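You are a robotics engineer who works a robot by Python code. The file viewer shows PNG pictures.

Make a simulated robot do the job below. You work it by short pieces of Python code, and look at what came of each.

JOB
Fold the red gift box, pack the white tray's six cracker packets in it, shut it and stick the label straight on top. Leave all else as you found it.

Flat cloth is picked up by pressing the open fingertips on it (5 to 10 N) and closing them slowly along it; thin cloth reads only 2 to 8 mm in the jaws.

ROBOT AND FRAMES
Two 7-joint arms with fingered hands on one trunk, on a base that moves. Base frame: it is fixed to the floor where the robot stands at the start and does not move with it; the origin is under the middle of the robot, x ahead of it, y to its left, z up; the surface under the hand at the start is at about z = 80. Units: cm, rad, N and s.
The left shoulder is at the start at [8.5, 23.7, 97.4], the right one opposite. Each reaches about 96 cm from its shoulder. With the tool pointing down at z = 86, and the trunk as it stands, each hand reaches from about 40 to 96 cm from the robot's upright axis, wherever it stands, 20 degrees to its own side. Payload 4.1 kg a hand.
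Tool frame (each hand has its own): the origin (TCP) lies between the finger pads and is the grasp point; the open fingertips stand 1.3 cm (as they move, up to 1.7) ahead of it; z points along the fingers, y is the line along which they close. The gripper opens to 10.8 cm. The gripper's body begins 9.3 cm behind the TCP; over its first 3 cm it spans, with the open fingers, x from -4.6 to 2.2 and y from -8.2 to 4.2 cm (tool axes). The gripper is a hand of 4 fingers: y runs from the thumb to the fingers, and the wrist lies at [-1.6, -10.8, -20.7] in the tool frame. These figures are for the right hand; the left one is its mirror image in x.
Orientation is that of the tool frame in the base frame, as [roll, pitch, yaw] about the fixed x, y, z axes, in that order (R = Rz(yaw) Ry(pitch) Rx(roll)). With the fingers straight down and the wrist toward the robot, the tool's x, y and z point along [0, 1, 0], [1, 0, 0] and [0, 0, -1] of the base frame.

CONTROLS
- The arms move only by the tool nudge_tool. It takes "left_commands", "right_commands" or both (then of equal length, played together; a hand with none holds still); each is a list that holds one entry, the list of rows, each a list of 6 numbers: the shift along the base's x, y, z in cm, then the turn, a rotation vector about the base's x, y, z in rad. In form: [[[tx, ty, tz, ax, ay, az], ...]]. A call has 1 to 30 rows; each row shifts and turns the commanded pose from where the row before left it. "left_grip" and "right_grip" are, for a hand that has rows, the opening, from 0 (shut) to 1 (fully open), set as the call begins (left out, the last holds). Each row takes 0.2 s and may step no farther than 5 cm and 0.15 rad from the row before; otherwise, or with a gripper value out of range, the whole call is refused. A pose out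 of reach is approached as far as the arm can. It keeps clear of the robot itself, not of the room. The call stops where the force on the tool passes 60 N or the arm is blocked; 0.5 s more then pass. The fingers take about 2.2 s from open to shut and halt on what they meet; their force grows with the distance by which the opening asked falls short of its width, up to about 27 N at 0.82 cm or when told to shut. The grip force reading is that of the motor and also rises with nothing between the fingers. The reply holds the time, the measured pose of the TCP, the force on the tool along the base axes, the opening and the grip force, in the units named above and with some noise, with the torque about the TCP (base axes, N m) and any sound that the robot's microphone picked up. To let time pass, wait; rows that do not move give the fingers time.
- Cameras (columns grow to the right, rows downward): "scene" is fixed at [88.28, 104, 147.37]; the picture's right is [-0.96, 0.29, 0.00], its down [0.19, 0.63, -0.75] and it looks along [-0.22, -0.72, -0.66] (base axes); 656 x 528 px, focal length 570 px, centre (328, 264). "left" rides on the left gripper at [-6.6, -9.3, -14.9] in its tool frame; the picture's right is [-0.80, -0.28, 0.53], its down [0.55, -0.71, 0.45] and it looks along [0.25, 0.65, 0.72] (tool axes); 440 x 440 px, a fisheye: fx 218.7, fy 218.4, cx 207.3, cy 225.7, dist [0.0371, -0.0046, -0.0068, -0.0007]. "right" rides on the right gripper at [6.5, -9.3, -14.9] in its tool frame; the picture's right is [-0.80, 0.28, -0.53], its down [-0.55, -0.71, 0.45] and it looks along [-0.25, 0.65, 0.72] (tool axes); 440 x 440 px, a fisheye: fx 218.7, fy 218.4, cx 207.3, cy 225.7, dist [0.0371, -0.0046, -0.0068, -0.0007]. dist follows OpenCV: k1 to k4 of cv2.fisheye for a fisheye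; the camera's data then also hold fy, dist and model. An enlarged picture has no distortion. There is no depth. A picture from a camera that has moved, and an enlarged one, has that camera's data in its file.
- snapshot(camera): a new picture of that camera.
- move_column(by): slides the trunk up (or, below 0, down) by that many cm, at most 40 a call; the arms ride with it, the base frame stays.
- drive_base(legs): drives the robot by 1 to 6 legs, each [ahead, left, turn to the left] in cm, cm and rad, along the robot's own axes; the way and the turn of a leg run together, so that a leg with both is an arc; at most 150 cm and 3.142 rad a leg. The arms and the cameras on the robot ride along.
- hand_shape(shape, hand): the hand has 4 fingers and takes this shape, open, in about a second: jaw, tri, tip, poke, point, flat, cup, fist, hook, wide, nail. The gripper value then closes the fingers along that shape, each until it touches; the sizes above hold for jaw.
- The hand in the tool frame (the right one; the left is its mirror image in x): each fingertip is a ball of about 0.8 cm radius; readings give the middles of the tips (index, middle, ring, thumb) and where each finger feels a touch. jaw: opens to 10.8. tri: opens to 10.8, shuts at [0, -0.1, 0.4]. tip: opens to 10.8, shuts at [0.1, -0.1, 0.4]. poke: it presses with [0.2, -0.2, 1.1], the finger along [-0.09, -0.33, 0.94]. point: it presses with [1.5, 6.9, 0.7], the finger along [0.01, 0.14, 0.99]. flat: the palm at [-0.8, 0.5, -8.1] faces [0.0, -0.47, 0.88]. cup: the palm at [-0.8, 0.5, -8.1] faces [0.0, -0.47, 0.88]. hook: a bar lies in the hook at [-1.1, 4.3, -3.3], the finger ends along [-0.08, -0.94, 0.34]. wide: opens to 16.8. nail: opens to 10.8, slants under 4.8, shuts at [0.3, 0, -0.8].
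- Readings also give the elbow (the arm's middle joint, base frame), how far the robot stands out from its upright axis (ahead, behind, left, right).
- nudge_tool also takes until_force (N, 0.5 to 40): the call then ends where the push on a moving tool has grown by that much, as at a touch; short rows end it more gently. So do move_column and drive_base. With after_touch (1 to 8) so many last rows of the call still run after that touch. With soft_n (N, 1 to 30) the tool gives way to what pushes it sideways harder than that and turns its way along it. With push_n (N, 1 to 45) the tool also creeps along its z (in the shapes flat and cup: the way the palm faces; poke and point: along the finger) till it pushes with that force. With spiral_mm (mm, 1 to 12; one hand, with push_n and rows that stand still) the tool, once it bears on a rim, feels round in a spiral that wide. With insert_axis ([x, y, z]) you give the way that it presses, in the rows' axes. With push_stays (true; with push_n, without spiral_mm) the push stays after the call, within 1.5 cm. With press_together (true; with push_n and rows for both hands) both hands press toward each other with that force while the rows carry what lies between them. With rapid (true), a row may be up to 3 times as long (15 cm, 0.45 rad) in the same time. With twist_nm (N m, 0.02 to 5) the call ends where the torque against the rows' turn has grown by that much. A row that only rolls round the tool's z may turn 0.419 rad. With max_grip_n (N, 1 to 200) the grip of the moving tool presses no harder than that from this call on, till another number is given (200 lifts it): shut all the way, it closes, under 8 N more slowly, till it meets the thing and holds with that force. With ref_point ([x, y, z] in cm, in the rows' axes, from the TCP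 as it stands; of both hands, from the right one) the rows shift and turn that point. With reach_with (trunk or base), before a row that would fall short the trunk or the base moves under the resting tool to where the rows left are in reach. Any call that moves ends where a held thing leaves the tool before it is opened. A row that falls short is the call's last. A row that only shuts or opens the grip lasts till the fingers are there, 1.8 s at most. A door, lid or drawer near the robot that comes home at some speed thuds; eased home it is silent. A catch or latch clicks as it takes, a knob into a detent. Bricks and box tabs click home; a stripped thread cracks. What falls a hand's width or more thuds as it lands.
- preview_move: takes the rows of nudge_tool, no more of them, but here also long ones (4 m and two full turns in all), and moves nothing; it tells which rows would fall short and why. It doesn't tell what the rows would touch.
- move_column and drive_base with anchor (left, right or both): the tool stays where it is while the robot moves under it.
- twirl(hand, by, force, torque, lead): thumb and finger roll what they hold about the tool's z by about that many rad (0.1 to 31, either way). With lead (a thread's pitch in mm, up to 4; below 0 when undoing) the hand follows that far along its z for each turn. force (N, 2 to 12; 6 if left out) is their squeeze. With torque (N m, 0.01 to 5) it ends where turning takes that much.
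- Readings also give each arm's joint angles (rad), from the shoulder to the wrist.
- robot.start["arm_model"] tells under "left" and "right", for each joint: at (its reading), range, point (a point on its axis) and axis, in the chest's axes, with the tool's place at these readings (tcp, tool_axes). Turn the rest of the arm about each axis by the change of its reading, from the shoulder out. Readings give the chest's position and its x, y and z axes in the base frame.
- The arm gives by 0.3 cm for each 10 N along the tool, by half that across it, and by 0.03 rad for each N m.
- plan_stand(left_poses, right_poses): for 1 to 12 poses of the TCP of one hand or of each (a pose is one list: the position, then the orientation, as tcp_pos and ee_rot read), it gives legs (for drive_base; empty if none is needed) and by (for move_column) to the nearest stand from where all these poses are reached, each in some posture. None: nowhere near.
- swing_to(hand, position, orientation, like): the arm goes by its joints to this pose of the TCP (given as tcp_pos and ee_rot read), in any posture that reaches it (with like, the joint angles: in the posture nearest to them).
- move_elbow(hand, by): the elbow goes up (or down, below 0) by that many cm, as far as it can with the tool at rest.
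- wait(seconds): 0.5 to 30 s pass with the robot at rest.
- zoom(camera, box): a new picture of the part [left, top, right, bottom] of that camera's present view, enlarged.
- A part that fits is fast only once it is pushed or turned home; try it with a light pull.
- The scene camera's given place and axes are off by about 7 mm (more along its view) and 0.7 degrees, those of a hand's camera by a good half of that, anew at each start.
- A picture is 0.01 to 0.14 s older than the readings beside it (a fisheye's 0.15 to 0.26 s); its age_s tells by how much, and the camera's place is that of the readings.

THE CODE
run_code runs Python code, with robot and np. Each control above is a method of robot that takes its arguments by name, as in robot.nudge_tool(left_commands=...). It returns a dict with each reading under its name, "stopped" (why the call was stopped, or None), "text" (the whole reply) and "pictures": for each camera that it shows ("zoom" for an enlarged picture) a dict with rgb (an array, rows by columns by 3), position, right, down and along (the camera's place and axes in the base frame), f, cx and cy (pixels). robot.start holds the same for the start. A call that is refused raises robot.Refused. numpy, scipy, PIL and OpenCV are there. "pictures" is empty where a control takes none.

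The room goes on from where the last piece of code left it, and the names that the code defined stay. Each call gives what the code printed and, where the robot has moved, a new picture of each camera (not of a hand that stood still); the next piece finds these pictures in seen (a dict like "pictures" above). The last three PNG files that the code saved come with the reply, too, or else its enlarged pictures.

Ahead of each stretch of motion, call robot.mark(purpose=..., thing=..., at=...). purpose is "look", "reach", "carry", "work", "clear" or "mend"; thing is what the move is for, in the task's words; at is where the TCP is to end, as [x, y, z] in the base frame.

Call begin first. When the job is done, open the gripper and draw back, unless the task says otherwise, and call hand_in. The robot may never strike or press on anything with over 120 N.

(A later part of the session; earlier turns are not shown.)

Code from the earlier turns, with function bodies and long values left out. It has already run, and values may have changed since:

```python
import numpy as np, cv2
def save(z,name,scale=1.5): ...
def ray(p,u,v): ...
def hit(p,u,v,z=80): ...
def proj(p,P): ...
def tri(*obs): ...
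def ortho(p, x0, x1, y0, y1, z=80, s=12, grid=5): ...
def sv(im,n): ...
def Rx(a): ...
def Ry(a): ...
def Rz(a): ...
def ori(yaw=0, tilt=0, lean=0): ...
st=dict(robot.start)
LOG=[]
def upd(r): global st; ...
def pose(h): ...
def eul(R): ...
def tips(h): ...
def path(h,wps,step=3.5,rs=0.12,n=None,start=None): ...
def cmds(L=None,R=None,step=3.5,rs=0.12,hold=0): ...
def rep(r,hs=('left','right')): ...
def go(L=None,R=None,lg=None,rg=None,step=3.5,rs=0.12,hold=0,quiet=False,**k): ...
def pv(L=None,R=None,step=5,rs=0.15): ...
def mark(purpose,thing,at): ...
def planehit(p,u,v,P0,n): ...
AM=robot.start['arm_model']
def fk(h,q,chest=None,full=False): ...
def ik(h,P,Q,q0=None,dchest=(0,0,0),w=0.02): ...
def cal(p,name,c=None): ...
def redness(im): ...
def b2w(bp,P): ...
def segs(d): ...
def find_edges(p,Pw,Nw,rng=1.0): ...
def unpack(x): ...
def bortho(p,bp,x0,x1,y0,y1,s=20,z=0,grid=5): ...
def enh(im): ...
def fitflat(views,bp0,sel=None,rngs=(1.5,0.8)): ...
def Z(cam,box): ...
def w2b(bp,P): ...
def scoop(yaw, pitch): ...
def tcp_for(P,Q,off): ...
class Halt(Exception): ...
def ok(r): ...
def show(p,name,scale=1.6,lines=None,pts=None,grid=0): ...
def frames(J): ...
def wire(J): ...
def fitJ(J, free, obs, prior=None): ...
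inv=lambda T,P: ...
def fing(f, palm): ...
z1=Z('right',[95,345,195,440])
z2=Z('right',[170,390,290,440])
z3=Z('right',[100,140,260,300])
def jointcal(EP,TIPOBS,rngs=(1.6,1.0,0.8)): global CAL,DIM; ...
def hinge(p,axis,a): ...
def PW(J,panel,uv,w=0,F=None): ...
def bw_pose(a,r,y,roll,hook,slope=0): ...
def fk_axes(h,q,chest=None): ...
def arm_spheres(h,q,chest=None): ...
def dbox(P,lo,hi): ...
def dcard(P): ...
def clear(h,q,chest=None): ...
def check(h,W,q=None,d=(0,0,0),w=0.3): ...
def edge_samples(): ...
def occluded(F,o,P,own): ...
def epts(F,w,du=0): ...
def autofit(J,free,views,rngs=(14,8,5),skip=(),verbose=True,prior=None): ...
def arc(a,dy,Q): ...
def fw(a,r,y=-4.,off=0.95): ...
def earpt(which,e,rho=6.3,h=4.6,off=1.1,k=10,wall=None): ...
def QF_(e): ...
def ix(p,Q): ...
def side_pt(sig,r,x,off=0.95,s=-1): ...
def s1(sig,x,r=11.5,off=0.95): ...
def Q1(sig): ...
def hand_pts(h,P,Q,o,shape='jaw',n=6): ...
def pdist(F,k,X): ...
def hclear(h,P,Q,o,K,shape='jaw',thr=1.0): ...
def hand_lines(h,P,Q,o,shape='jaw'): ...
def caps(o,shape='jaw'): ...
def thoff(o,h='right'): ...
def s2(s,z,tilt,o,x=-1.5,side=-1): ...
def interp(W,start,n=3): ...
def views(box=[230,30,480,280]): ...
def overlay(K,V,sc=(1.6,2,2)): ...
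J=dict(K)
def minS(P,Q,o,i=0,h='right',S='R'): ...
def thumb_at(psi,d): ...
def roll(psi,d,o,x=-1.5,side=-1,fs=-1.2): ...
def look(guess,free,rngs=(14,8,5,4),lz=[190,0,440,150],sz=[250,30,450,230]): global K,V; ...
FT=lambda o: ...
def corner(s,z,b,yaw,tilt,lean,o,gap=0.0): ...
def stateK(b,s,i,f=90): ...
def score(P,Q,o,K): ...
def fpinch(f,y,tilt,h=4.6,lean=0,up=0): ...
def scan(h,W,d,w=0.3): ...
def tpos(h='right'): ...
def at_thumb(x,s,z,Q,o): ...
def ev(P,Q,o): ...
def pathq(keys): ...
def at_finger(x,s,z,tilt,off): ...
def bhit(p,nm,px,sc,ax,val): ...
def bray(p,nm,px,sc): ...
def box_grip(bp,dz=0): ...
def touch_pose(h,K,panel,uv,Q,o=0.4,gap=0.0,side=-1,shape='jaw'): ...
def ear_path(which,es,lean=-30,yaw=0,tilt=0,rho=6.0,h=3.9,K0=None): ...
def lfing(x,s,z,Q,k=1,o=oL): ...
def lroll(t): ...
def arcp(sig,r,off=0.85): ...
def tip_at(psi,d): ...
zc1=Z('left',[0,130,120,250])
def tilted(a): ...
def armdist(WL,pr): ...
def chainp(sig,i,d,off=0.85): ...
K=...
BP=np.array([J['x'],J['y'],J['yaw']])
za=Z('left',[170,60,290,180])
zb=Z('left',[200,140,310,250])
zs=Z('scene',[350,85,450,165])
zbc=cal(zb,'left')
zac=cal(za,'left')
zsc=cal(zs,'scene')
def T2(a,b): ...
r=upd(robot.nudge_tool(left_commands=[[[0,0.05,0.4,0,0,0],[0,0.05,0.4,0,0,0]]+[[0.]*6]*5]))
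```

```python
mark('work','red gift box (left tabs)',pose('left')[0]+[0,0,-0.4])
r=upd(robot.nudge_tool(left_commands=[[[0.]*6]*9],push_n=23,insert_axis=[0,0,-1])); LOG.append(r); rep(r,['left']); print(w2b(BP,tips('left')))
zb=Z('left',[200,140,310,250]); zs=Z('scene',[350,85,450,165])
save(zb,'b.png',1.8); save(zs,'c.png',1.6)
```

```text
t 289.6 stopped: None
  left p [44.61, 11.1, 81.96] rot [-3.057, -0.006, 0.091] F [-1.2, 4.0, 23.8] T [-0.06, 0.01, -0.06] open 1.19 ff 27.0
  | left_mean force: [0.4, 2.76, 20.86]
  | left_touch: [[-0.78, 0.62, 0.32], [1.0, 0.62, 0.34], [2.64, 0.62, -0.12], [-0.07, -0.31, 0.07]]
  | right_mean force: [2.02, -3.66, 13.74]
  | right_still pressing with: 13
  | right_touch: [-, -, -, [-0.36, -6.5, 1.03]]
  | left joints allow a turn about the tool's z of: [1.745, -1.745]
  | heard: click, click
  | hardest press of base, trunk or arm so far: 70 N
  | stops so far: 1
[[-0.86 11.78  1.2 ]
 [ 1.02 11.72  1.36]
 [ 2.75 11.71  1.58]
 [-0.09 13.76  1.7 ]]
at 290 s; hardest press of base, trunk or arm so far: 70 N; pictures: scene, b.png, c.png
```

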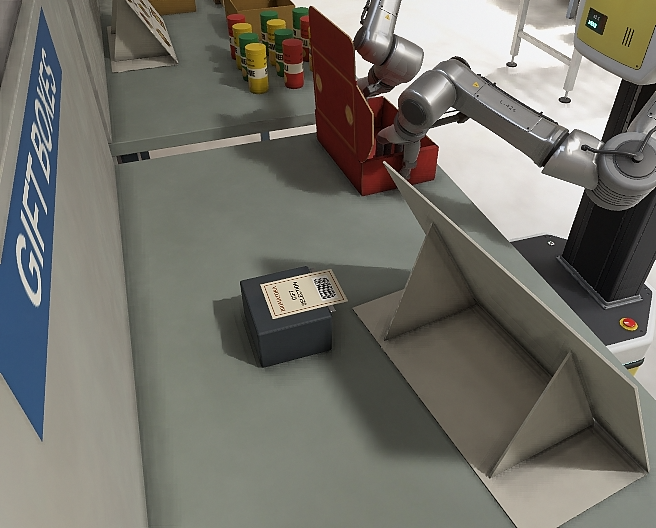

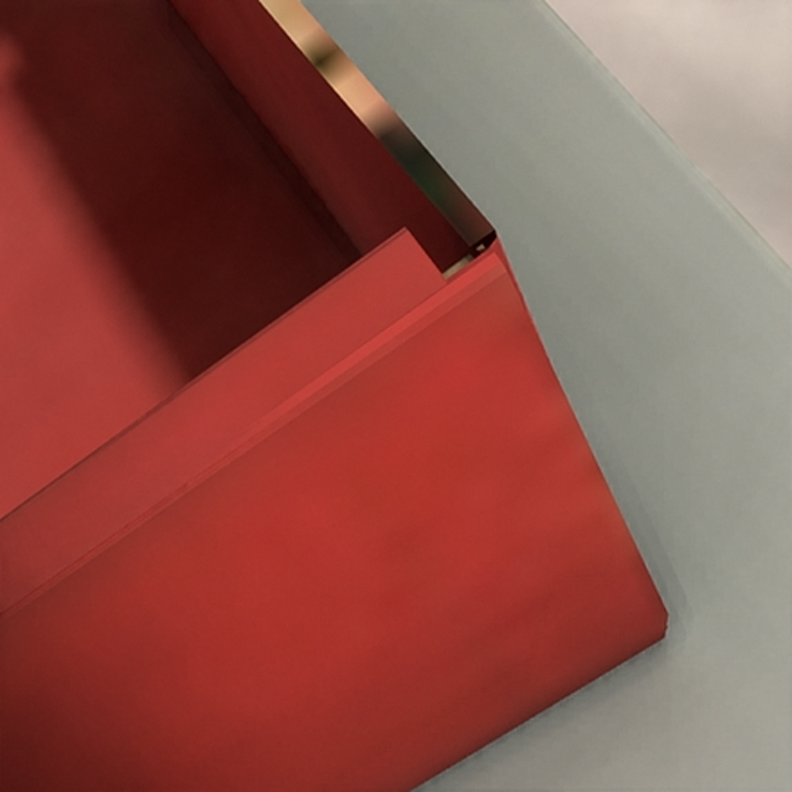

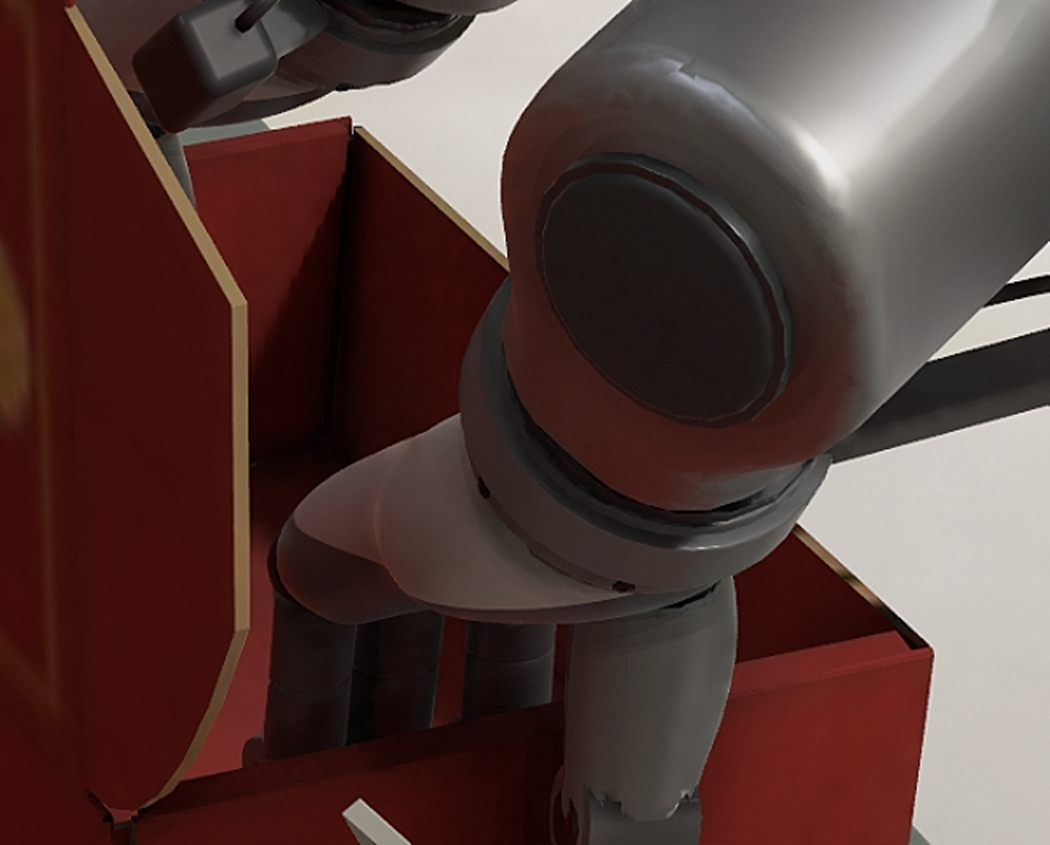

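```python
pics=[(k,v) for k,v in globals().items() if isinstance(v,dict) and 'rgb' in v]
for k,v in pics: print(k,v['rgb'].shape,np.round(v['position'],1),np.round(v['along'],2),round(float(v['f'])))
print(robot.start['pictures'].keys())
save(zc1,'a.png',2); save(robot.start['pictures']['left'],'b.png',2)
```

```text
z (440, 440, 3) [ 35.4   8.9 100.3] [ 0.64 -0.19 -0.75] 149
zs (528, 656, 3) [ 88.3 104.  147.4] [-0.22 -0.72 -0.66] 3742
zr (440, 440, 3) [ 48.8 -15.3 111.4] [ 0.65 -0.25 -0.72] 180
zl (440, 440, 3) [ 27.8  37.5 101.5] [ 0.71 -0.31 -0.64] 140
zz (440, 440, 3) [ 43.2  27.  107.4] [ 0.65  0.25 -0.72] 282
zr2 (440, 440, 3) [ 28.7   0.7 102.3] [ 0.91 -0.01 -0.42] 159
zs2 (528, 656, 3) [ 88.3 104.  147.4] [-0.22 -0.72 -0.66] 1169
pl (440, 440, 3) [40.2  9.5 96.5] [ 0.68 -0.17 -0.71] 219
pr (440, 440, 3) [53.6  1.6 95.6] [ 0.08 -0.94 -0.32] 219
zs3 (528, 656, 3) [ 88.3 104.  147.4] [-0.22 -0.72 -0.66] 1100
zA (528, 656, 3) [ 88.3 104.  147.4] [-0.22 -0.72 -0.66] 1673
zB (528, 656, 3) [ 88.3 104.  147.4] [-0.22 -0.72 -0.66] 1255
zC (440, 440, 3) [21.1  2.8 91.6] [ 0.9  -0.17 -0.39] 147
zt (528, 656, 3) [ 88.4 104.7 147.1] [-0.22 -0.73 -0.65] 2878
z1 (440, 440, 3) [ 64.6 -33.5 103.8] [ 0.19  0.62 -0.76] 415
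z2 (440, 440, 3) [ 64.6 -33.5 103.8] [ 0.19  0.62 -0.76] 521
z3 (440, 440, 3) [ 64.6 -33.5 103.8] [ 0.19  0.62 -0.76] 532
zs4 (528, 656, 3) [ 88.3 104.  147.4] [-0.22 -0.72 -0.66] 1100
zt1 (440, 440, 3) [ 64.6 -33.5 103.8] [ 0.19  0.62 -0.76] 1641
zt2 (440, 440, 3) [30.5  6.4 95.2] [ 0.8  -0.05 -0.6 ] 1641
zt3 (528, 656, 3) [ 88.3 104.  147.4] [-0.22 -0.72 -0.66] 9126
zt4 (528, 656, 3) [ 88.3 104.  147.4] [-0.22 -0.72 -0.66] 9126
zt_b (528, 656, 3) [ 88.3 104.  147.4] [-0.22 -0.72 -0.66] 2878
zl_ (440, 440, 3) [40.2  9.5 96.5] [ 0.68 -0.17 -0.71] 189
zr_ (440, 440, 3) [ 39.4 -14.3 106. ] [ 0.12  0.22 -0.97] 146
ps (528, 656, 3) [ 88.3 104.  147.4] [-0.22 -0.72 -0.66] 570
za (440, 440, 3) [37.3 18.5 97.5] [ 0.31 -0.56 -0.77] 574
zb (440, 440, 3) [37.2 18.5 97.4] [ 0.31 -0.56 -0.77] 779
zc1 (440, 440, 3) [ 27.8  37.5 101.5] [ 0.71 -0.31 -0.64] 418
zc2 (440, 440, 3) [ 27.8  37.5 101.5] [ 0.71 -0.31 -0.64] 223
pr2 (440, 440, 3) [50.1 -8.  98.5] [-0.13 -0.52 -0.84] 219
zbc (440, 440, 3) [37.1 18.4 97.6] [ 0.31 -0.56 -0.77] 779
zac (440, 440, 3) [37.1 18.4 97.6] [ 0.31 -0.56 -0.77] 574
zsc (528, 656, 3) [ 88.  104.3 146.9] [-0.22 -0.72 -0.66] 3742
dict_keys(['scene', 'right', 'left'])
at 290 s; hardest press of base, trunk or arm so far: 70 N; pictures: a.png, b.png
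```

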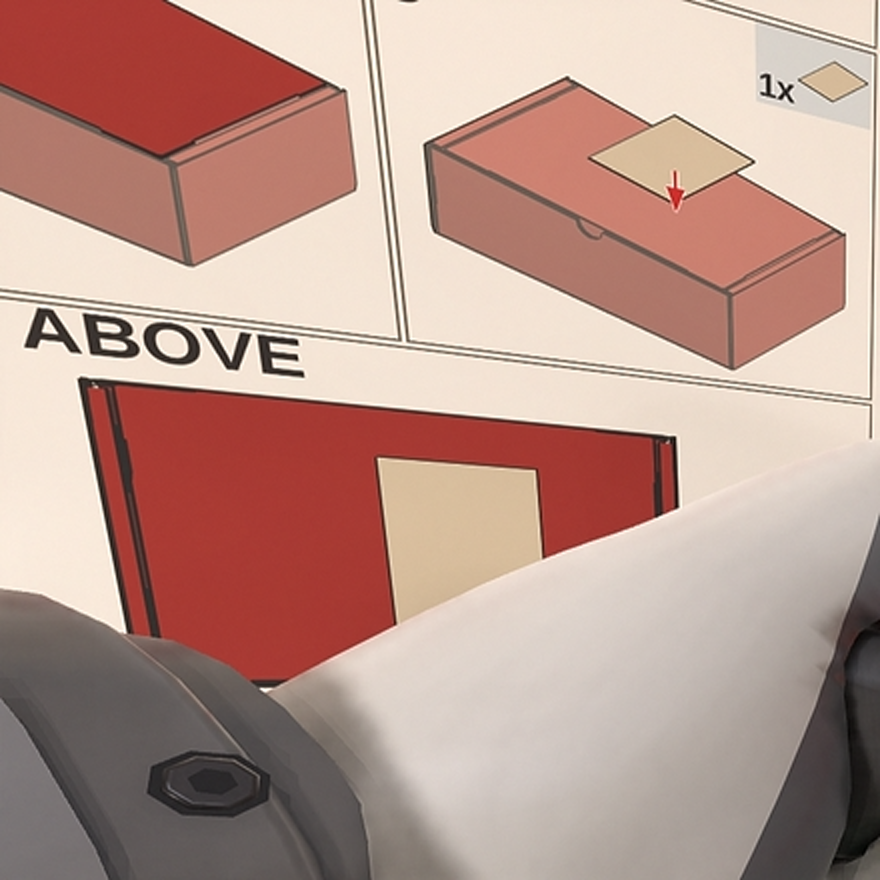

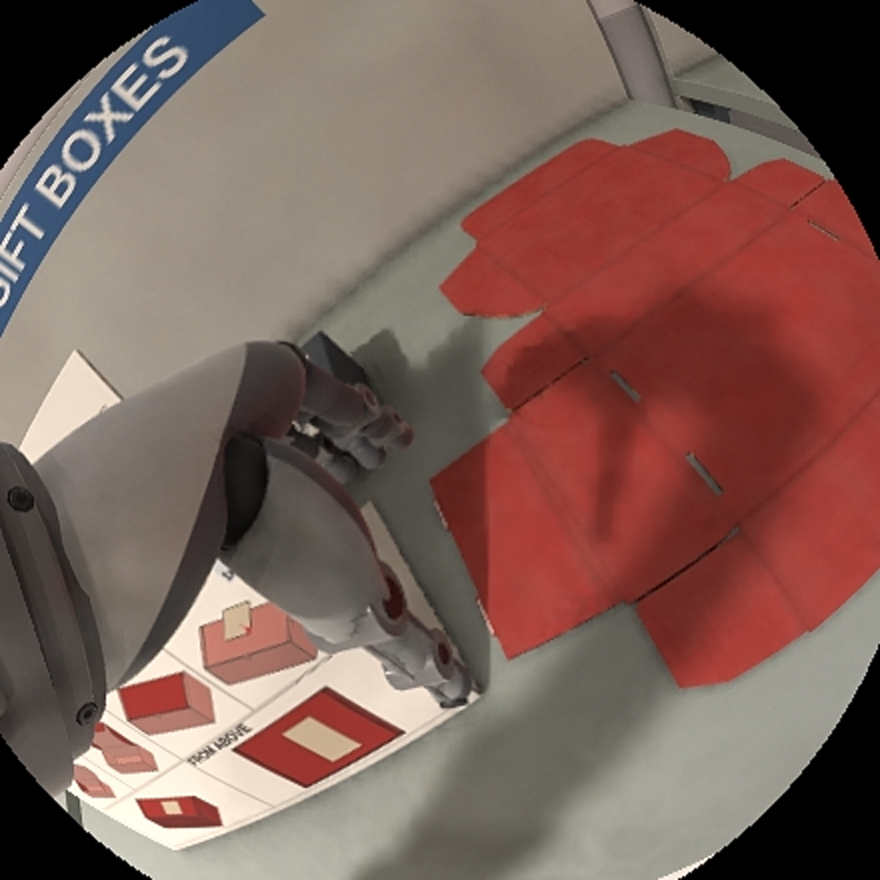

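```python
save(z1,'a.png',2); save(z2,'b.png',2); save(z3,'c.png',2)
```

```text
at 290 s; hardest press of base, trunk or arm so far: 70 N; pictures: a.png, b.png, c.png
```

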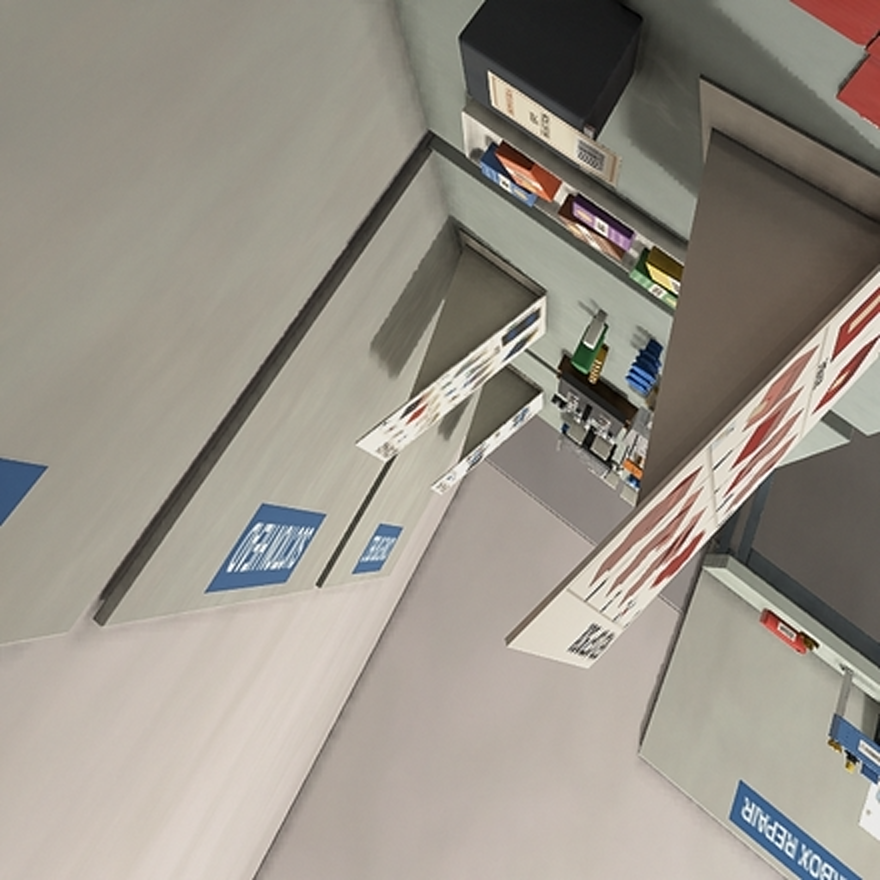

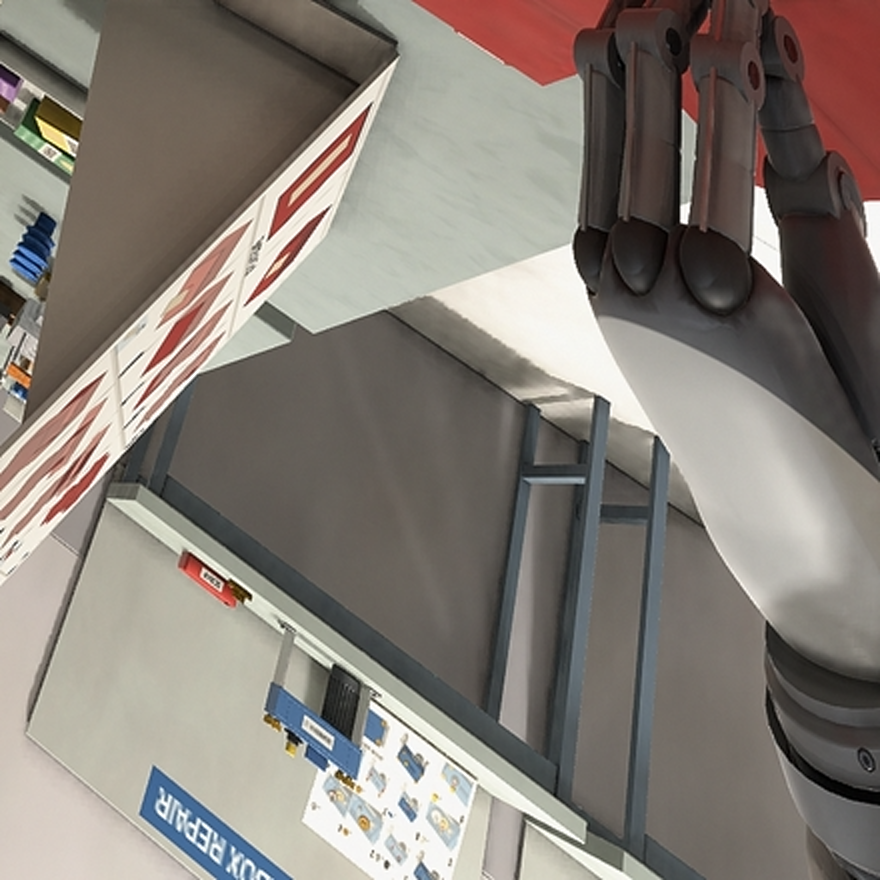

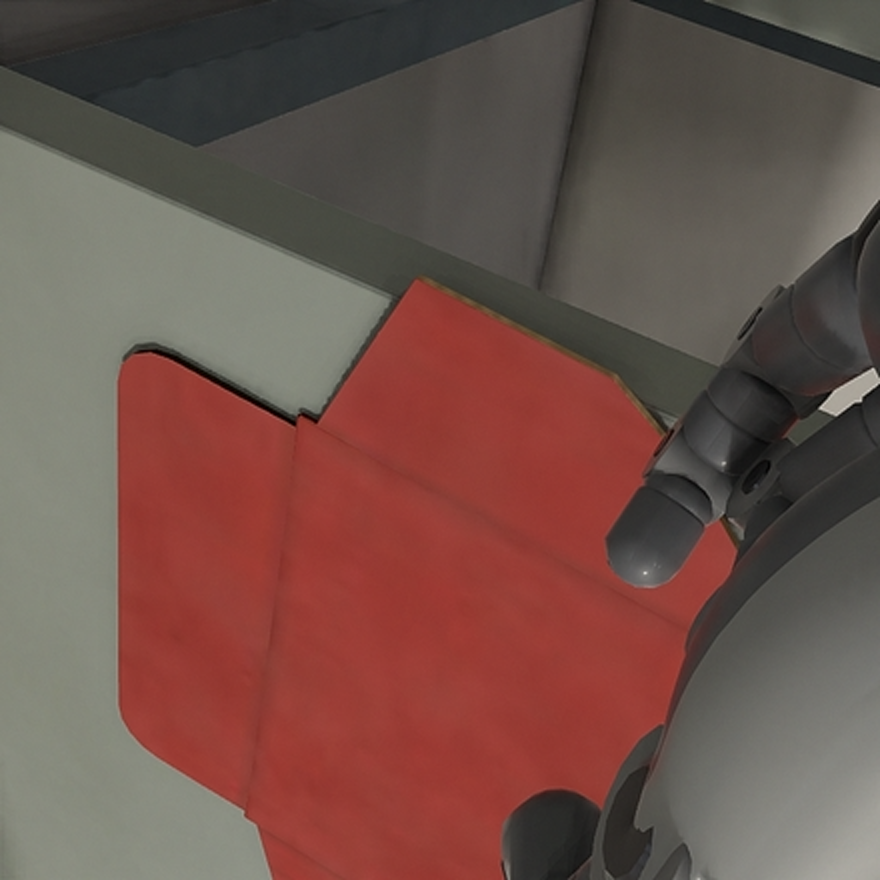

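```python
from PIL import Image
im=Image.fromarray(z1['rgb']).crop((220,40,360,180)).resize((980,980),Image.BICUBIC).rotate(180); im.save('a.png')
p=cal(z1,'right')
for nm,(u,v),z in [('tray near back corner bottom',(468,108),80),('tray near front',(688,243),80),('tray near back top',(463,112),82),('tray far back',(465,152),82),('tray far front',(677,303),82),('orange',(500,143),84),('orange',(560,183),84),('purple',(578,196),84),('purple',(634,232),84),('yellow',(652,247),84),('table corner',(430,132),80)]:
    print(nm,hit(p,u/2,v/2,z).round(1))
```

```text
tray near back corner bottom [90.1 95.  80. ]
tray near front [59.7 88.3 80. ]
tray near back top [88.7 87.1 82. ]
tray far back [ 89.  104.4  82. ]
tray far front [ 57.4 105.   82. ]
orange [81.8 77.9 84. ]
orange [74.2 77.3 84. ]
purple [72.  77.4 84. ]
purple [65.4 76.3 84. ]
yellow [63.2 77.2 84. ]
table corner [ 97.6 119.7  80. ]
at 290 s; hardest press of base, trunk or arm so far: 70 N; pictures: a.png
```

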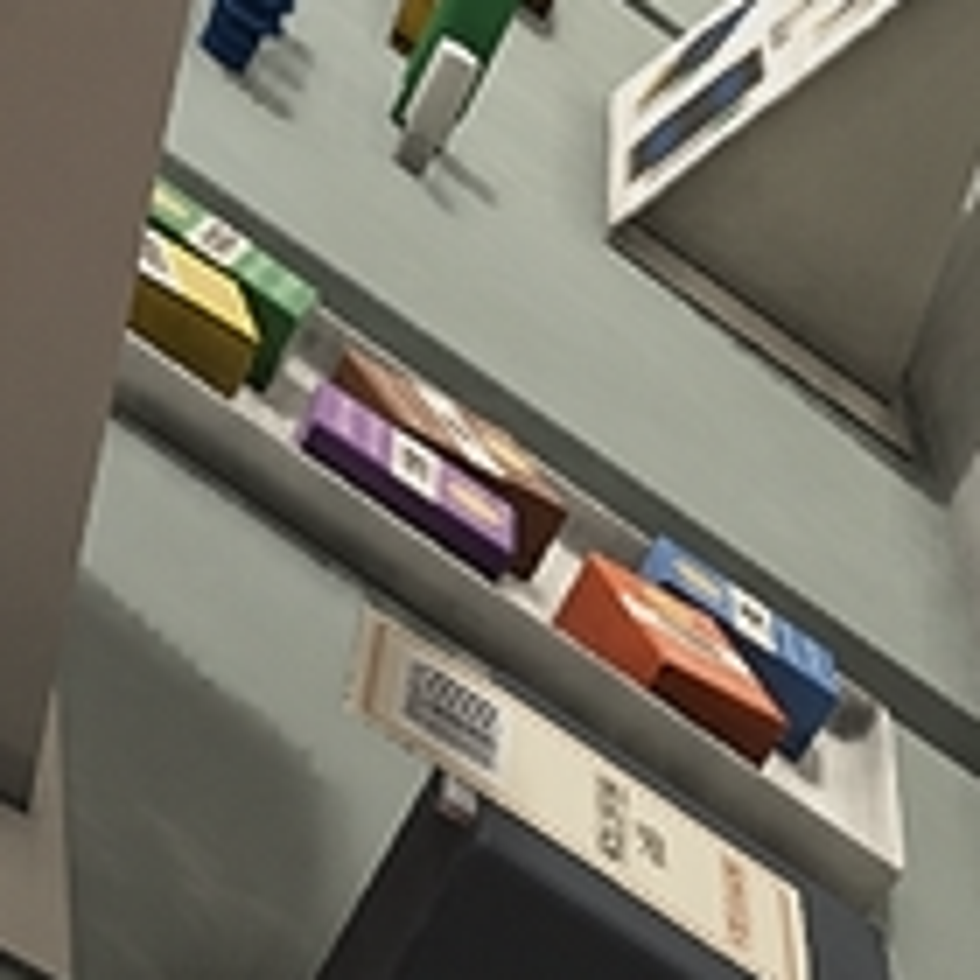

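```python
qL0=np.array(st['left_joint angles']); qR0=np.array(st['right_joint angles'])
qLs=np.array(robot.start['left_joint angles']); qRs=np.array(robot.start['right_joint angles'])
def tst(h,P,Q,base,q0,dz=0):
    d=np.array([base[0]+19.07,base[1]-1.25,dz]); ch=(np.array(st['chest position'])+d,np.array(st['chest axes']).T)
    q,e,pts=ik(h,np.array(P,float),Q,q0=q0,dchest=d,w=0.3); lo,hi=np.array(AM[h]['range']).T
    c=clear(h,q,ch)
    return 'e%.1f jl%.2f card%.0f tab%.0f'%(e,np.minimum(q-lo,hi-q).min(),c['card'],c['table']),q,pts
for base in [(0,100),(0,112),(0,122)]:
  print('base',base)
  for h,q0,nm in (('left',qL0,'Lnow'),('left',qLs,'Lstart'),('right',qR0,'Rflip'),('right',qRs,'Rstart')):
    for yaw,ti,le in ((0,15,0),(-90,0,15),(90,0,-15)):
        print('  ',nm,yaw,[tst(h,[x,y,82],ori(yaw,ti,le),base,q0,-4)[0] for x,y in ((58,92),(70,92),(82,92),(82,100))])
```

```text
base (0, 100)
   Lnow 0 ['e0.0 jl0.28 card2 tab-4', 'e0.0 jl0.44 card4 tab-0', 'e0.0 jl0.44 card11 tab5', 'e0.0 jl0.55 card15 tab4']
   Lnow -90 ['e0.0 jl0.60 card11 tab8', 'e0.0 jl0.71 card13 tab8', 'e0.2 jl0.42 card18 tab8', 'e0.0 jl0.66 card25 tab8']
   Lnow 90 ['e7.7 jl0.05 card-4 tab-4', 'e0.7 jl0.05 card0 tab8', 'e4.2 jl0.19 card4 tab8', 'e1.6 jl0.28 card9 tab8']
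   Lstart 0 ['e0.0 jl0.22 card2 tab4', 'e0.0 jl0.52 card6 tab6', 'e0.0 jl0.56 card11 tab8', 'e0.0 jl0.72 card16 tab8']
   Lstart -90 ['e0.0 jl0.59 card11 tab8', 'e0.0 jl0.76 card13 tab8', 'e0.2 jl0.45 card18 tab8', 'e0.1 jl0.65 card25 tab8']
   Lstart 90 ['e6.0 jl0.05 card-6 tab8', 'e0.0 jl0.05 card0 tab8', 'e4.2 jl0.20 card4 tab8', 'e1.6 jl0.29 card9 tab8']
   Rflip 0 ['e0.0 jl0.34 card4 tab8', 'e0.0 jl0.37 card1 tab8', 'e0.0 jl0.29 card3 tab8', 'e0.0 jl0.37 card3 tab8']
   Rflip -90 ['e0.0 jl0.46 card5 tab8', 'e0.0 jl0.48 card2 tab8', 'e0.2 jl0.05 card1 tab8', 'e2.2 jl0.05 card5 tab8']
   Rflip 90 ['e0.0 jl0.05 card-2 tab8', 'e0.0 jl0.05 card4 tab8', 'e0.0 jl0.05 card1 tab8', 'e0.1 jl0.05 card1 tab8']
   Rstart 0 ['e0.0 jl0.09 card-1 tab8', 'e0.0 jl0.16 card-6 tab8', 'e0.0 jl0.24 card-6 tab8', 'e0.0 jl0.19 card-4 tab8']
   Rstart -90 ['e0.0 jl0.05 card-6 tab8', 'e0.0 jl0.05 card-5 tab8', 'e0.1 jl0.08 card0 tab8', 'e2.2 jl0.05 card5 tab8']
   Rstart 90 ['e0.0 jl0.17 card-2 tab8', 'e0.0 jl0.05 card4 tab8', 'e0.1 jl0.05 card1 tab8', 'e0.1 jl0.05 card1 tab8']
base (0, 112)
   Lnow 0 ['e0.0 jl0.24 card2 tab-0', 'e0.0 jl0.27 card5 tab4', 'e0.1 jl0.16 card12 tab7', 'e0.0 jl0.37 card16 tab8']
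   Lnow -90 ['e0.0 jl0.52 card11 tab8', 'e0.0 jl0.47 card13 tab8', 'e3.1 jl0.30 card17 tab9', 'e0.9 jl0.35 card24 tab8']
   Lnow 90 ['e2.0 jl0.05 card-5 tab8', 'e3.1 jl0.05 card-1 tab8', 'e8.9 jl0.09 card6 tab8', 'e5.7 jl0.16 card10 tab8']
   Lstart 0 ['e0.0 jl0.26 card2 tab7', 'e0.0 jl0.40 card7 tab7', 'e0.1 jl0.19 card12 tab7', 'e0.0 jl0.46 card17 tab7']
   Lstart -90 ['e0.0 jl0.63 card11 tab8', 'e0.0 jl0.50 card13 tab8', 'e3.1 jl0.30 card17 tab9', 'e1.0 jl0.36 card24 tab8']
   Lstart 90 ['e2.0 jl0.05 card-5 tab8', 'e3.1 jl0.05 card-1 tab8', 'e8.9 jl0.09 card6 tab8', 'e5.7 jl0.16 card10 tab8']
   Rflip 0 ['e0.0 jl0.12 card4 tab8', 'e0.0 jl0.26 card1 tab8', 'e0.0 jl0.19 card4 tab8', 'e0.0 jl0.25 card6 tab8']
   Rflip -90 ['e0.0 jl0.37 card6 tab8', 'e0.0 jl0.41 card5 tab8', 'e0.0 jl0.49 card4 tab8', 'e0.0 jl0.31 card8 tab8']
   Rflip 90 ['e0.0 jl0.05 card-2 tab8', 'e0.0 jl0.05 card4 tab8', 'e0.0 jl0.05 card1 tab8', 'e0.0 jl0.05 card4 tab8']
   Rstart 0 ['e0.0 jl0.19 card0 tab8', 'e0.0 jl0.26 card-6 tab8', 'e0.0 jl0.36 card-7 tab8', 'e0.0 jl0.27 card-5 tab8']
   Rstart -90 ['e0.0 jl0.05 card-4 tab8', 'e0.0 jl0.05 card-6 tab8', 'e0.0 jl0.23 card-2 tab8', 'e0.0 jl0.22 card5 tab8']
   Rstart 90 ['e0.0 jl0.05 card-2 tab8', 'e0.0 jl0.05 card4 tab8', 'e0.1 jl0.05 card1 tab8', 'e0.1 jl0.05 card4 tab8']
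base (0, 122)
   Lnow 0 ['e0.0 jl0.07 card2 tab4', 'e0.0 jl0.05 card6 tab7', 'e4.4 jl0.05 card15 tab6', 'e0.5 jl0.11 card18 tab7']
   Lnow -90 ['e0.0 jl0.31 card11 tab8', 'e0.0 jl0.19 card12 tab8', 'e6.7 jl0.19 card17 tab9', 'e3.7 jl0.27 card24 tab9']
   Lnow 90 ['e5.6 jl0.05 card1 tab9', 'e8.3 jl0.05 card3 tab8', 'e13.4 jl0.05 card9 tab7', 'e9.7 jl0.07 card12 tab7']
   Lstart 0 ['e0.0 jl0.18 card2 tab7', 'e0.0 jl0.10 card7 tab7', 'e4.4 jl0.05 card15 tab6', 'e0.5 jl0.12 card18 tab7']
   Lstart -90 ['e0.0 jl0.39 card11 tab8', 'e0.1 jl0.19 card12 tab8', 'e6.7 jl0.19 card17 tab9', 'e3.7 jl0.27 card24 tab9']
   Lstart 90 ['e5.6 jl0.05 card1 tab9', 'e8.3 jl0.05 card3 tab8', 'e13.4 jl0.05 card9 tab7', 'e9.7 jl0.07 card12 tab7']
   Rflip 0 ['e0.0 jl0.05 card4 tab8', 'e0.0 jl0.16 card1 tab8', 'e0.0 jl0.14 card5 tab8', 'e0.0 jl0.18 card8 tab8']
   Rflip -90 ['e0.0 jl0.30 card7 tab8', 'e0.0 jl0.35 card6 tab8', 'e0.0 jl0.46 card6 tab8', 'e0.0 jl0.48 card10 tab8']
   Rflip 90 ['e1.5 jl0.05 card-3 tab8', 'e0.0 jl0.05 card4 tab8', 'e0.3 jl0.05 card1 tab8', 'e0.1 jl0.05 card6 tab8']
   Rstart 0 ['e0.0 jl0.29 card1 tab8', 'e0.0 jl0.39 card-5 tab8', 'e0.0 jl0.46 card-6 tab8', 'e0.0 jl0.39 card-7 tab8']
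   Rstart -90 ['e0.0 jl0.05 card-1 tab8', 'e0.0 jl0.05 card-6 tab8', 'e0.0 jl0.24 card1 tab8', 'e0.0 jl0.23 card5 tab8']
   Rstart 90 ['e1.5 jl0.05 card-3 tab8', 'e0.0 jl0.05 card4 tab8', 'e0.3 jl0.05 card1 tab8', 'e0.1 jl0.05 card6 tab8']
at 290 s; hardest press of base, trunk or arm so far: 70 N; pictures: none, as the robot has not moved
```

```python
J.update(dict(x=45.8,y=-1.65,yaw=5.03,f=89,b=86.9,sL=90,iL=180,dL=-3)); BP=np.array([J['x'],J['y'],J['yaw']])
pL,QL=pose('left'); pR,QR=pose('right')
WL=[(pL+[0,0,0.8],QL),(pL+[0,0,10],QL),(np.array([34,16,98.]),ori(-60,5,0)),(np.array([24,24,100.]),ori(-30,5,0))]
WR=[(pR+[0,0,0.8],QR),(pR+[-0.5,0,10],QR),(np.array([35,-14,98.]),ori(-55,5,0)),(np.array([23,-16,100.]),ori(-40,5,0))]
for h,W,o in (('left',WL,4.6),('right',WR,9.9)):
    WW=interp(W,pose(h),3)
    print([hclear(h,P,Q,o,J) for P,Q in WW])
    check(h,W)
r=pv(L=WL,R=WR)
```

```text
[{'floor': ('ix3', 0.4), 'table': ('ix3', 0.6)}, {'floor': ('ix3', 0.6), 'table': ('ix3', 0.9)}, {'floor': ('ix3', 0.9)}, {}, {}, {}, {}, {}, {}, {}, {}, {}]
[44.61 11.1  82.76] err 0.0 [ 0.86  0.62 -0.71  1.7   1.33 -1.38 -0.51] elb [19. 41. 98.] wr [ 45.  20. 104.] {'tubes': 51.4, 'table': 9.1, 'card': 17.1}
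[44.61 11.1  91.96] err 0.0 [ 0.97  0.66 -0.64  1.76  1.44 -1.49 -0.41] elb [ 21.  42. 102.] wr [ 45.  20. 114.] {'tubes': 52.3, 'table': 16.6, 'card': 20.4}
[34. 16. 98.] err 0.0 [ 0.67  0.83 -0.35  2.34  1.27 -1.48  0.19] elb [12. 50. 98.] wr [ 29.  28. 118.] {'tubes': 60.8, 'table': 18.2, 'card': 28.2}
[ 24.  24. 100.] err 6.8 [ 0.54  0.73  0.06  2.46  1.36 -1.96  0.55] elb [10. 49. 93.] wr [ 24.  35. 121.] {'tubes': 71.2, 'table': 17.7, 'card': 27.8}
[{'floor': ('th2', 0.1), 'table': ('th2', 0.3)}, {'floor': ('th2', 0.4), 'table': ('th2', 0.6)}, {'floor': ('th2', 0.6), 'table': ('th2', 0.9)}, {}, {'dR': ('ix1', 0.5)}, {'dR': ('ix1', 0.3)}, {}, {}, {}, {}, {}, {}]
[ 47.34 -13.27  82.62] err 0.0 [ 1.81  0.46 -2.17  1.35 -1.66  1.28 -0.8 ] elb [ 28. -23. 126.] wr [ 40.  -3. 102.] {'tubes': 28.0, 'table': 9.2, 'card': 38.6}
[ 46.84 -13.27  91.82] err 0.0 [ 1.95  0.56 -2.13  1.45 -1.59  1.36 -0.88] elb [ 25. -25. 132.] wr [ 40.  -3. 112.] {'tubes': 29.7, 'table': 18.4, 'card': 40.5}
[ 35. -14.  98.] err 0.0 [ 2.16  0.72 -2.1   1.93 -1.61  1.4  -0.7 ] elb [ 21. -28. 140.] wr [ 26.  -5. 118.] {'tubes': 31.7, 'table': 24.5, 'card': 47.2}
[ 23. -16. 100.] err 0.0 [ 2.28  0.83 -2.04  2.4  -1.71  1.39 -0.56] elb [ 17. -31. 144.] wr [ 12.  -9. 120.] {'tubes': 34.4, 'table': 27.8, 'card': 57.8}
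left hand would fall short: row 7, 8, 9 (row 7: joint 4, 6 at its end (1 is at the shoulder); short by 1.1 cm and 0.035 rad; another posture of the arm reaches the last pose; with reach_with the robot looks for a place from which the rows are in reach)
left fingertips at the last pose, as now bent (base frame): [[24.5, 22.9, 98.7], [25.4, 24.5, 98.8], [26.3, 25.9, 99.1], [23.1, 24.5, 98.7]]
right fingertips at the last pose, as now bent (base frame): [[28.0, -19.0, 99.6], [26.8, -20.4, 99.5], [25.6, -21.8, 100.0], [18.2, -12.9, 98.4]]
at 290 s; hardest press of base, trunk or arm so far: 70 N; pictures: scene
```

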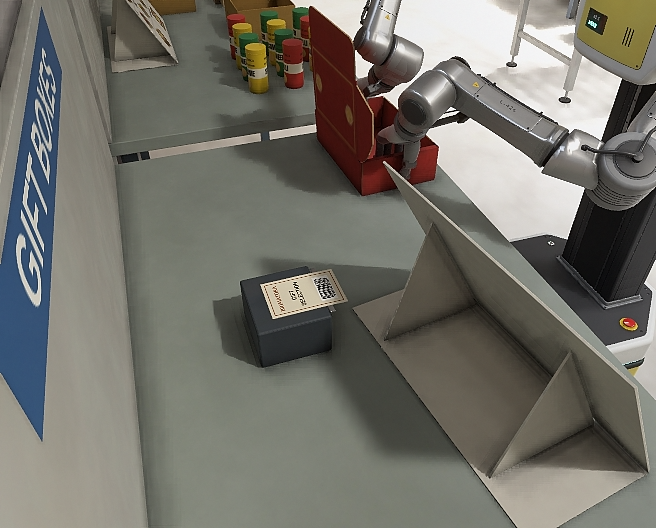

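```python
QP=ori(-90,0,15)
WL=[(pL+[0,0,0.8],QL),(pL+[0,0,10],QL),(np.array([39,16,98.]),ori(-88,0,8)),(np.array([34,22,101.]),QP)]
WR=[(pR+[0,0,0.8],QR),(pR+[-1.5,0.3,10],QR),(np.array([37,-15,99.]),ori(-78,3,8)),(np.array([29,-17,104.]),QP)]
for h,W,o in (('left',WL,4.6),('right',WR,9.0)):
    WW=interp(W,pose(h),3)
    print([hclear(h,P,Q,o,J) for P,Q in WW][2:])
    check(h,W)
r=pv(L=WL,R=WR)
```

```text
[{'floor': ('ix3', 0.9)}, {}, {}, {}, {}, {}, {}, {}, {}, {}]
[44.61 11.1  82.76] err 0.0 [ 0.86  0.62 -0.71  1.7   1.33 -1.38 -0.51] elb [19. 41. 98.] wr [ 45.  20. 104.] {'tubes': 51.4, 'table': 9.1, 'card': 17.1}
[44.61 11.1  91.96] err 0.0 [ 0.97  0.66 -0.64  1.76  1.44 -1.49 -0.41] elb [ 21.  42. 102.] wr [ 45.  20. 114.] {'tubes': 52.3, 'table': 16.6, 'card': 20.4}
[39. 16. 98.] err 0.0 [ 0.86  0.85 -0.46  2.07  1.53 -1.48 -0.41] elb [ 17.  49. 103.] wr [ 37.  27. 119.] {'tubes': 59.2, 'table': 19.3, 'card': 23.6}
[ 34.  22. 101.] err 0.0 [ 0.71  1.02 -0.26  2.28  1.62 -1.46 -0.47] elb [ 11.  55. 104.] wr [ 30.  33. 121.] {'tubes': 66.1, 'table': 23.6, 'card': 28.6}
[{'floor': ('th2', 0.7), 'table': ('th2', 0.9)}, {}, {}, {}, {}, {}, {}, {}, {}, {}]
[ 47.34 -13.27  82.62] err 0.0 [ 1.81  0.46 -2.17  1.35 -1.66  1.28 -0.8 ] elb [ 28. -23. 126.] wr [ 40.  -3. 102.] {'tubes': 28.0, 'table': 9.2, 'card': 38.6}
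[ 45.84 -12.97  91.82] err 0.0 [ 1.96  0.56 -2.13  1.48 -1.59  1.36 -0.85] elb [ 25. -25. 133.] wr [ 39.  -3. 112.] {'tubes': 30.0, 'table': 18.4, 'card': 40.4}
[ 37. -15.  99.] err 0.0 [ 2.14  0.71 -2.12  1.81 -1.47  1.45 -0.45] elb [ 21. -28. 140.] wr [ 30.  -4. 119.] {'tubes': 31.0, 'table': 25.3, 'card': 48.1}
[ 29. -17. 104.] err 0.0 [ 2.29  0.84 -2.11  2.07 -1.37  1.49 -0.11] elb [ 16. -31. 144.] wr [ 22.  -6. 124.] {'tubes': 34.2, 'table': 30.3, 'card': 55.2}
every row is in reach
left fingertips at the last pose, as now bent (base frame): [[33.2, 21.1, 99.4], [34.9, 21.1, 99.9], [36.5, 20.9, 100.6], [33.8, 23.1, 99.7]]
right fingertips at the last pose, as now bent (base frame): [[30.0, -22.7, 103.3], [28.2, -22.7, 102.8], [26.3, -22.8, 102.8], [28.4, -11.3, 102.8]]
at 290 s; hardest press of base, trunk or arm so far: 70 N; pictures: scene
```

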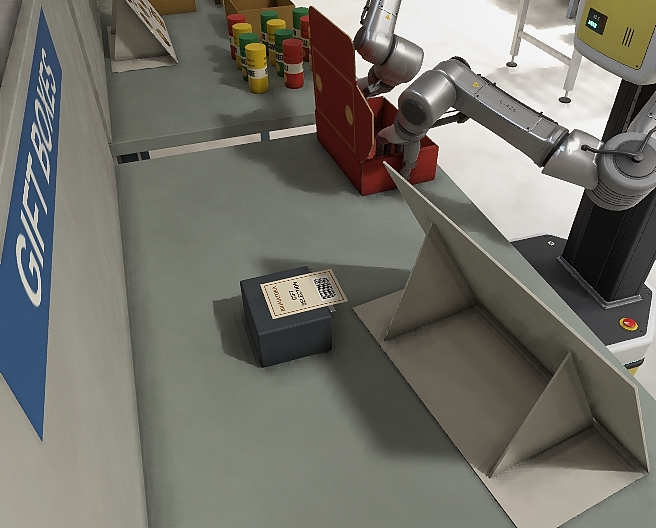

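```python
mark('clear','red gift box',WL[-1][0])
Z0=[0.]*6
kw=cmds(L=WL,R=WR,step=3.0,rs=0.1)
Lr=[[0,0,0.4,0,0,0],[0,0,0.3,0,0,0],Z0,Z0]+kw['left_commands'][0]
Rr=[Z0,Z0,Z0,[0.03,-0.05,0.5,0,0,0]]+kw['right_commands'][0]
r=upd(robot.nudge_tool(left_commands=[Lr],right_commands=[Rr],left_grip=7.2/10.8)); LOG.append(r); rep(r)
look(dict(),['x','y','yaw','f','b','l','dL','dR'],lz=[150,100,400,350],sz=[280,0,470,220])
print({k:round(v,1) for k,v in K.items()})
```

```text
t 293.1 stopped: None
  left p [33.8, 22.12, 100.54] rot [-3.138, -0.259, -0.002] F [-0.2, 0.0, 0.5] T [-0.04, -0.03, -0.01] open 7.2 ff 0.1
  right p [28.91, -16.92, 103.93] rot [3.125, -0.258, 0.001] F [-0.1, 0.2, 0.3] T [0.0, 0.03, -0.02] open 10.0 ff 0.0
  | left joints allow a turn about the tool's z of: [3.142, -0.698]
  | right joints allow a turn about the tool's z of: [3.491, -2.269]
  | hardest press of base, trunk or arm so far: 70 N
  | stops so far: 1
x=45.76(0.0) y=-1.86(0.0) yaw=4.86(0.1) f=89.22(0.3) b=86.17(0.4) l=-0.19(0.5) dL=0.07(1.6) dR=42.93(1.4) n [106, 97, 48, 87] med 0.37
{'x': 45.8, 'y': -1.9, 'z': 80.2, 'roll': 0, 'pitch': 0, 'yaw': 4.9, 'f': 89.2, 'b': 86.2, 'l': -0.2, 't': 1.4, 'dL': 0.1, 'dR': 42.9, 'eFL': 90, 'eFR': 90, 'eBL': 92, 'eBR': 90, 'sL': 90, 'sR': 90, 'iL': 180, 'iR': 180}
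at 293 s; hardest press of base, trunk or arm so far: 70 N; pictures: scene, right, left, a.png, b.png, c.png
```

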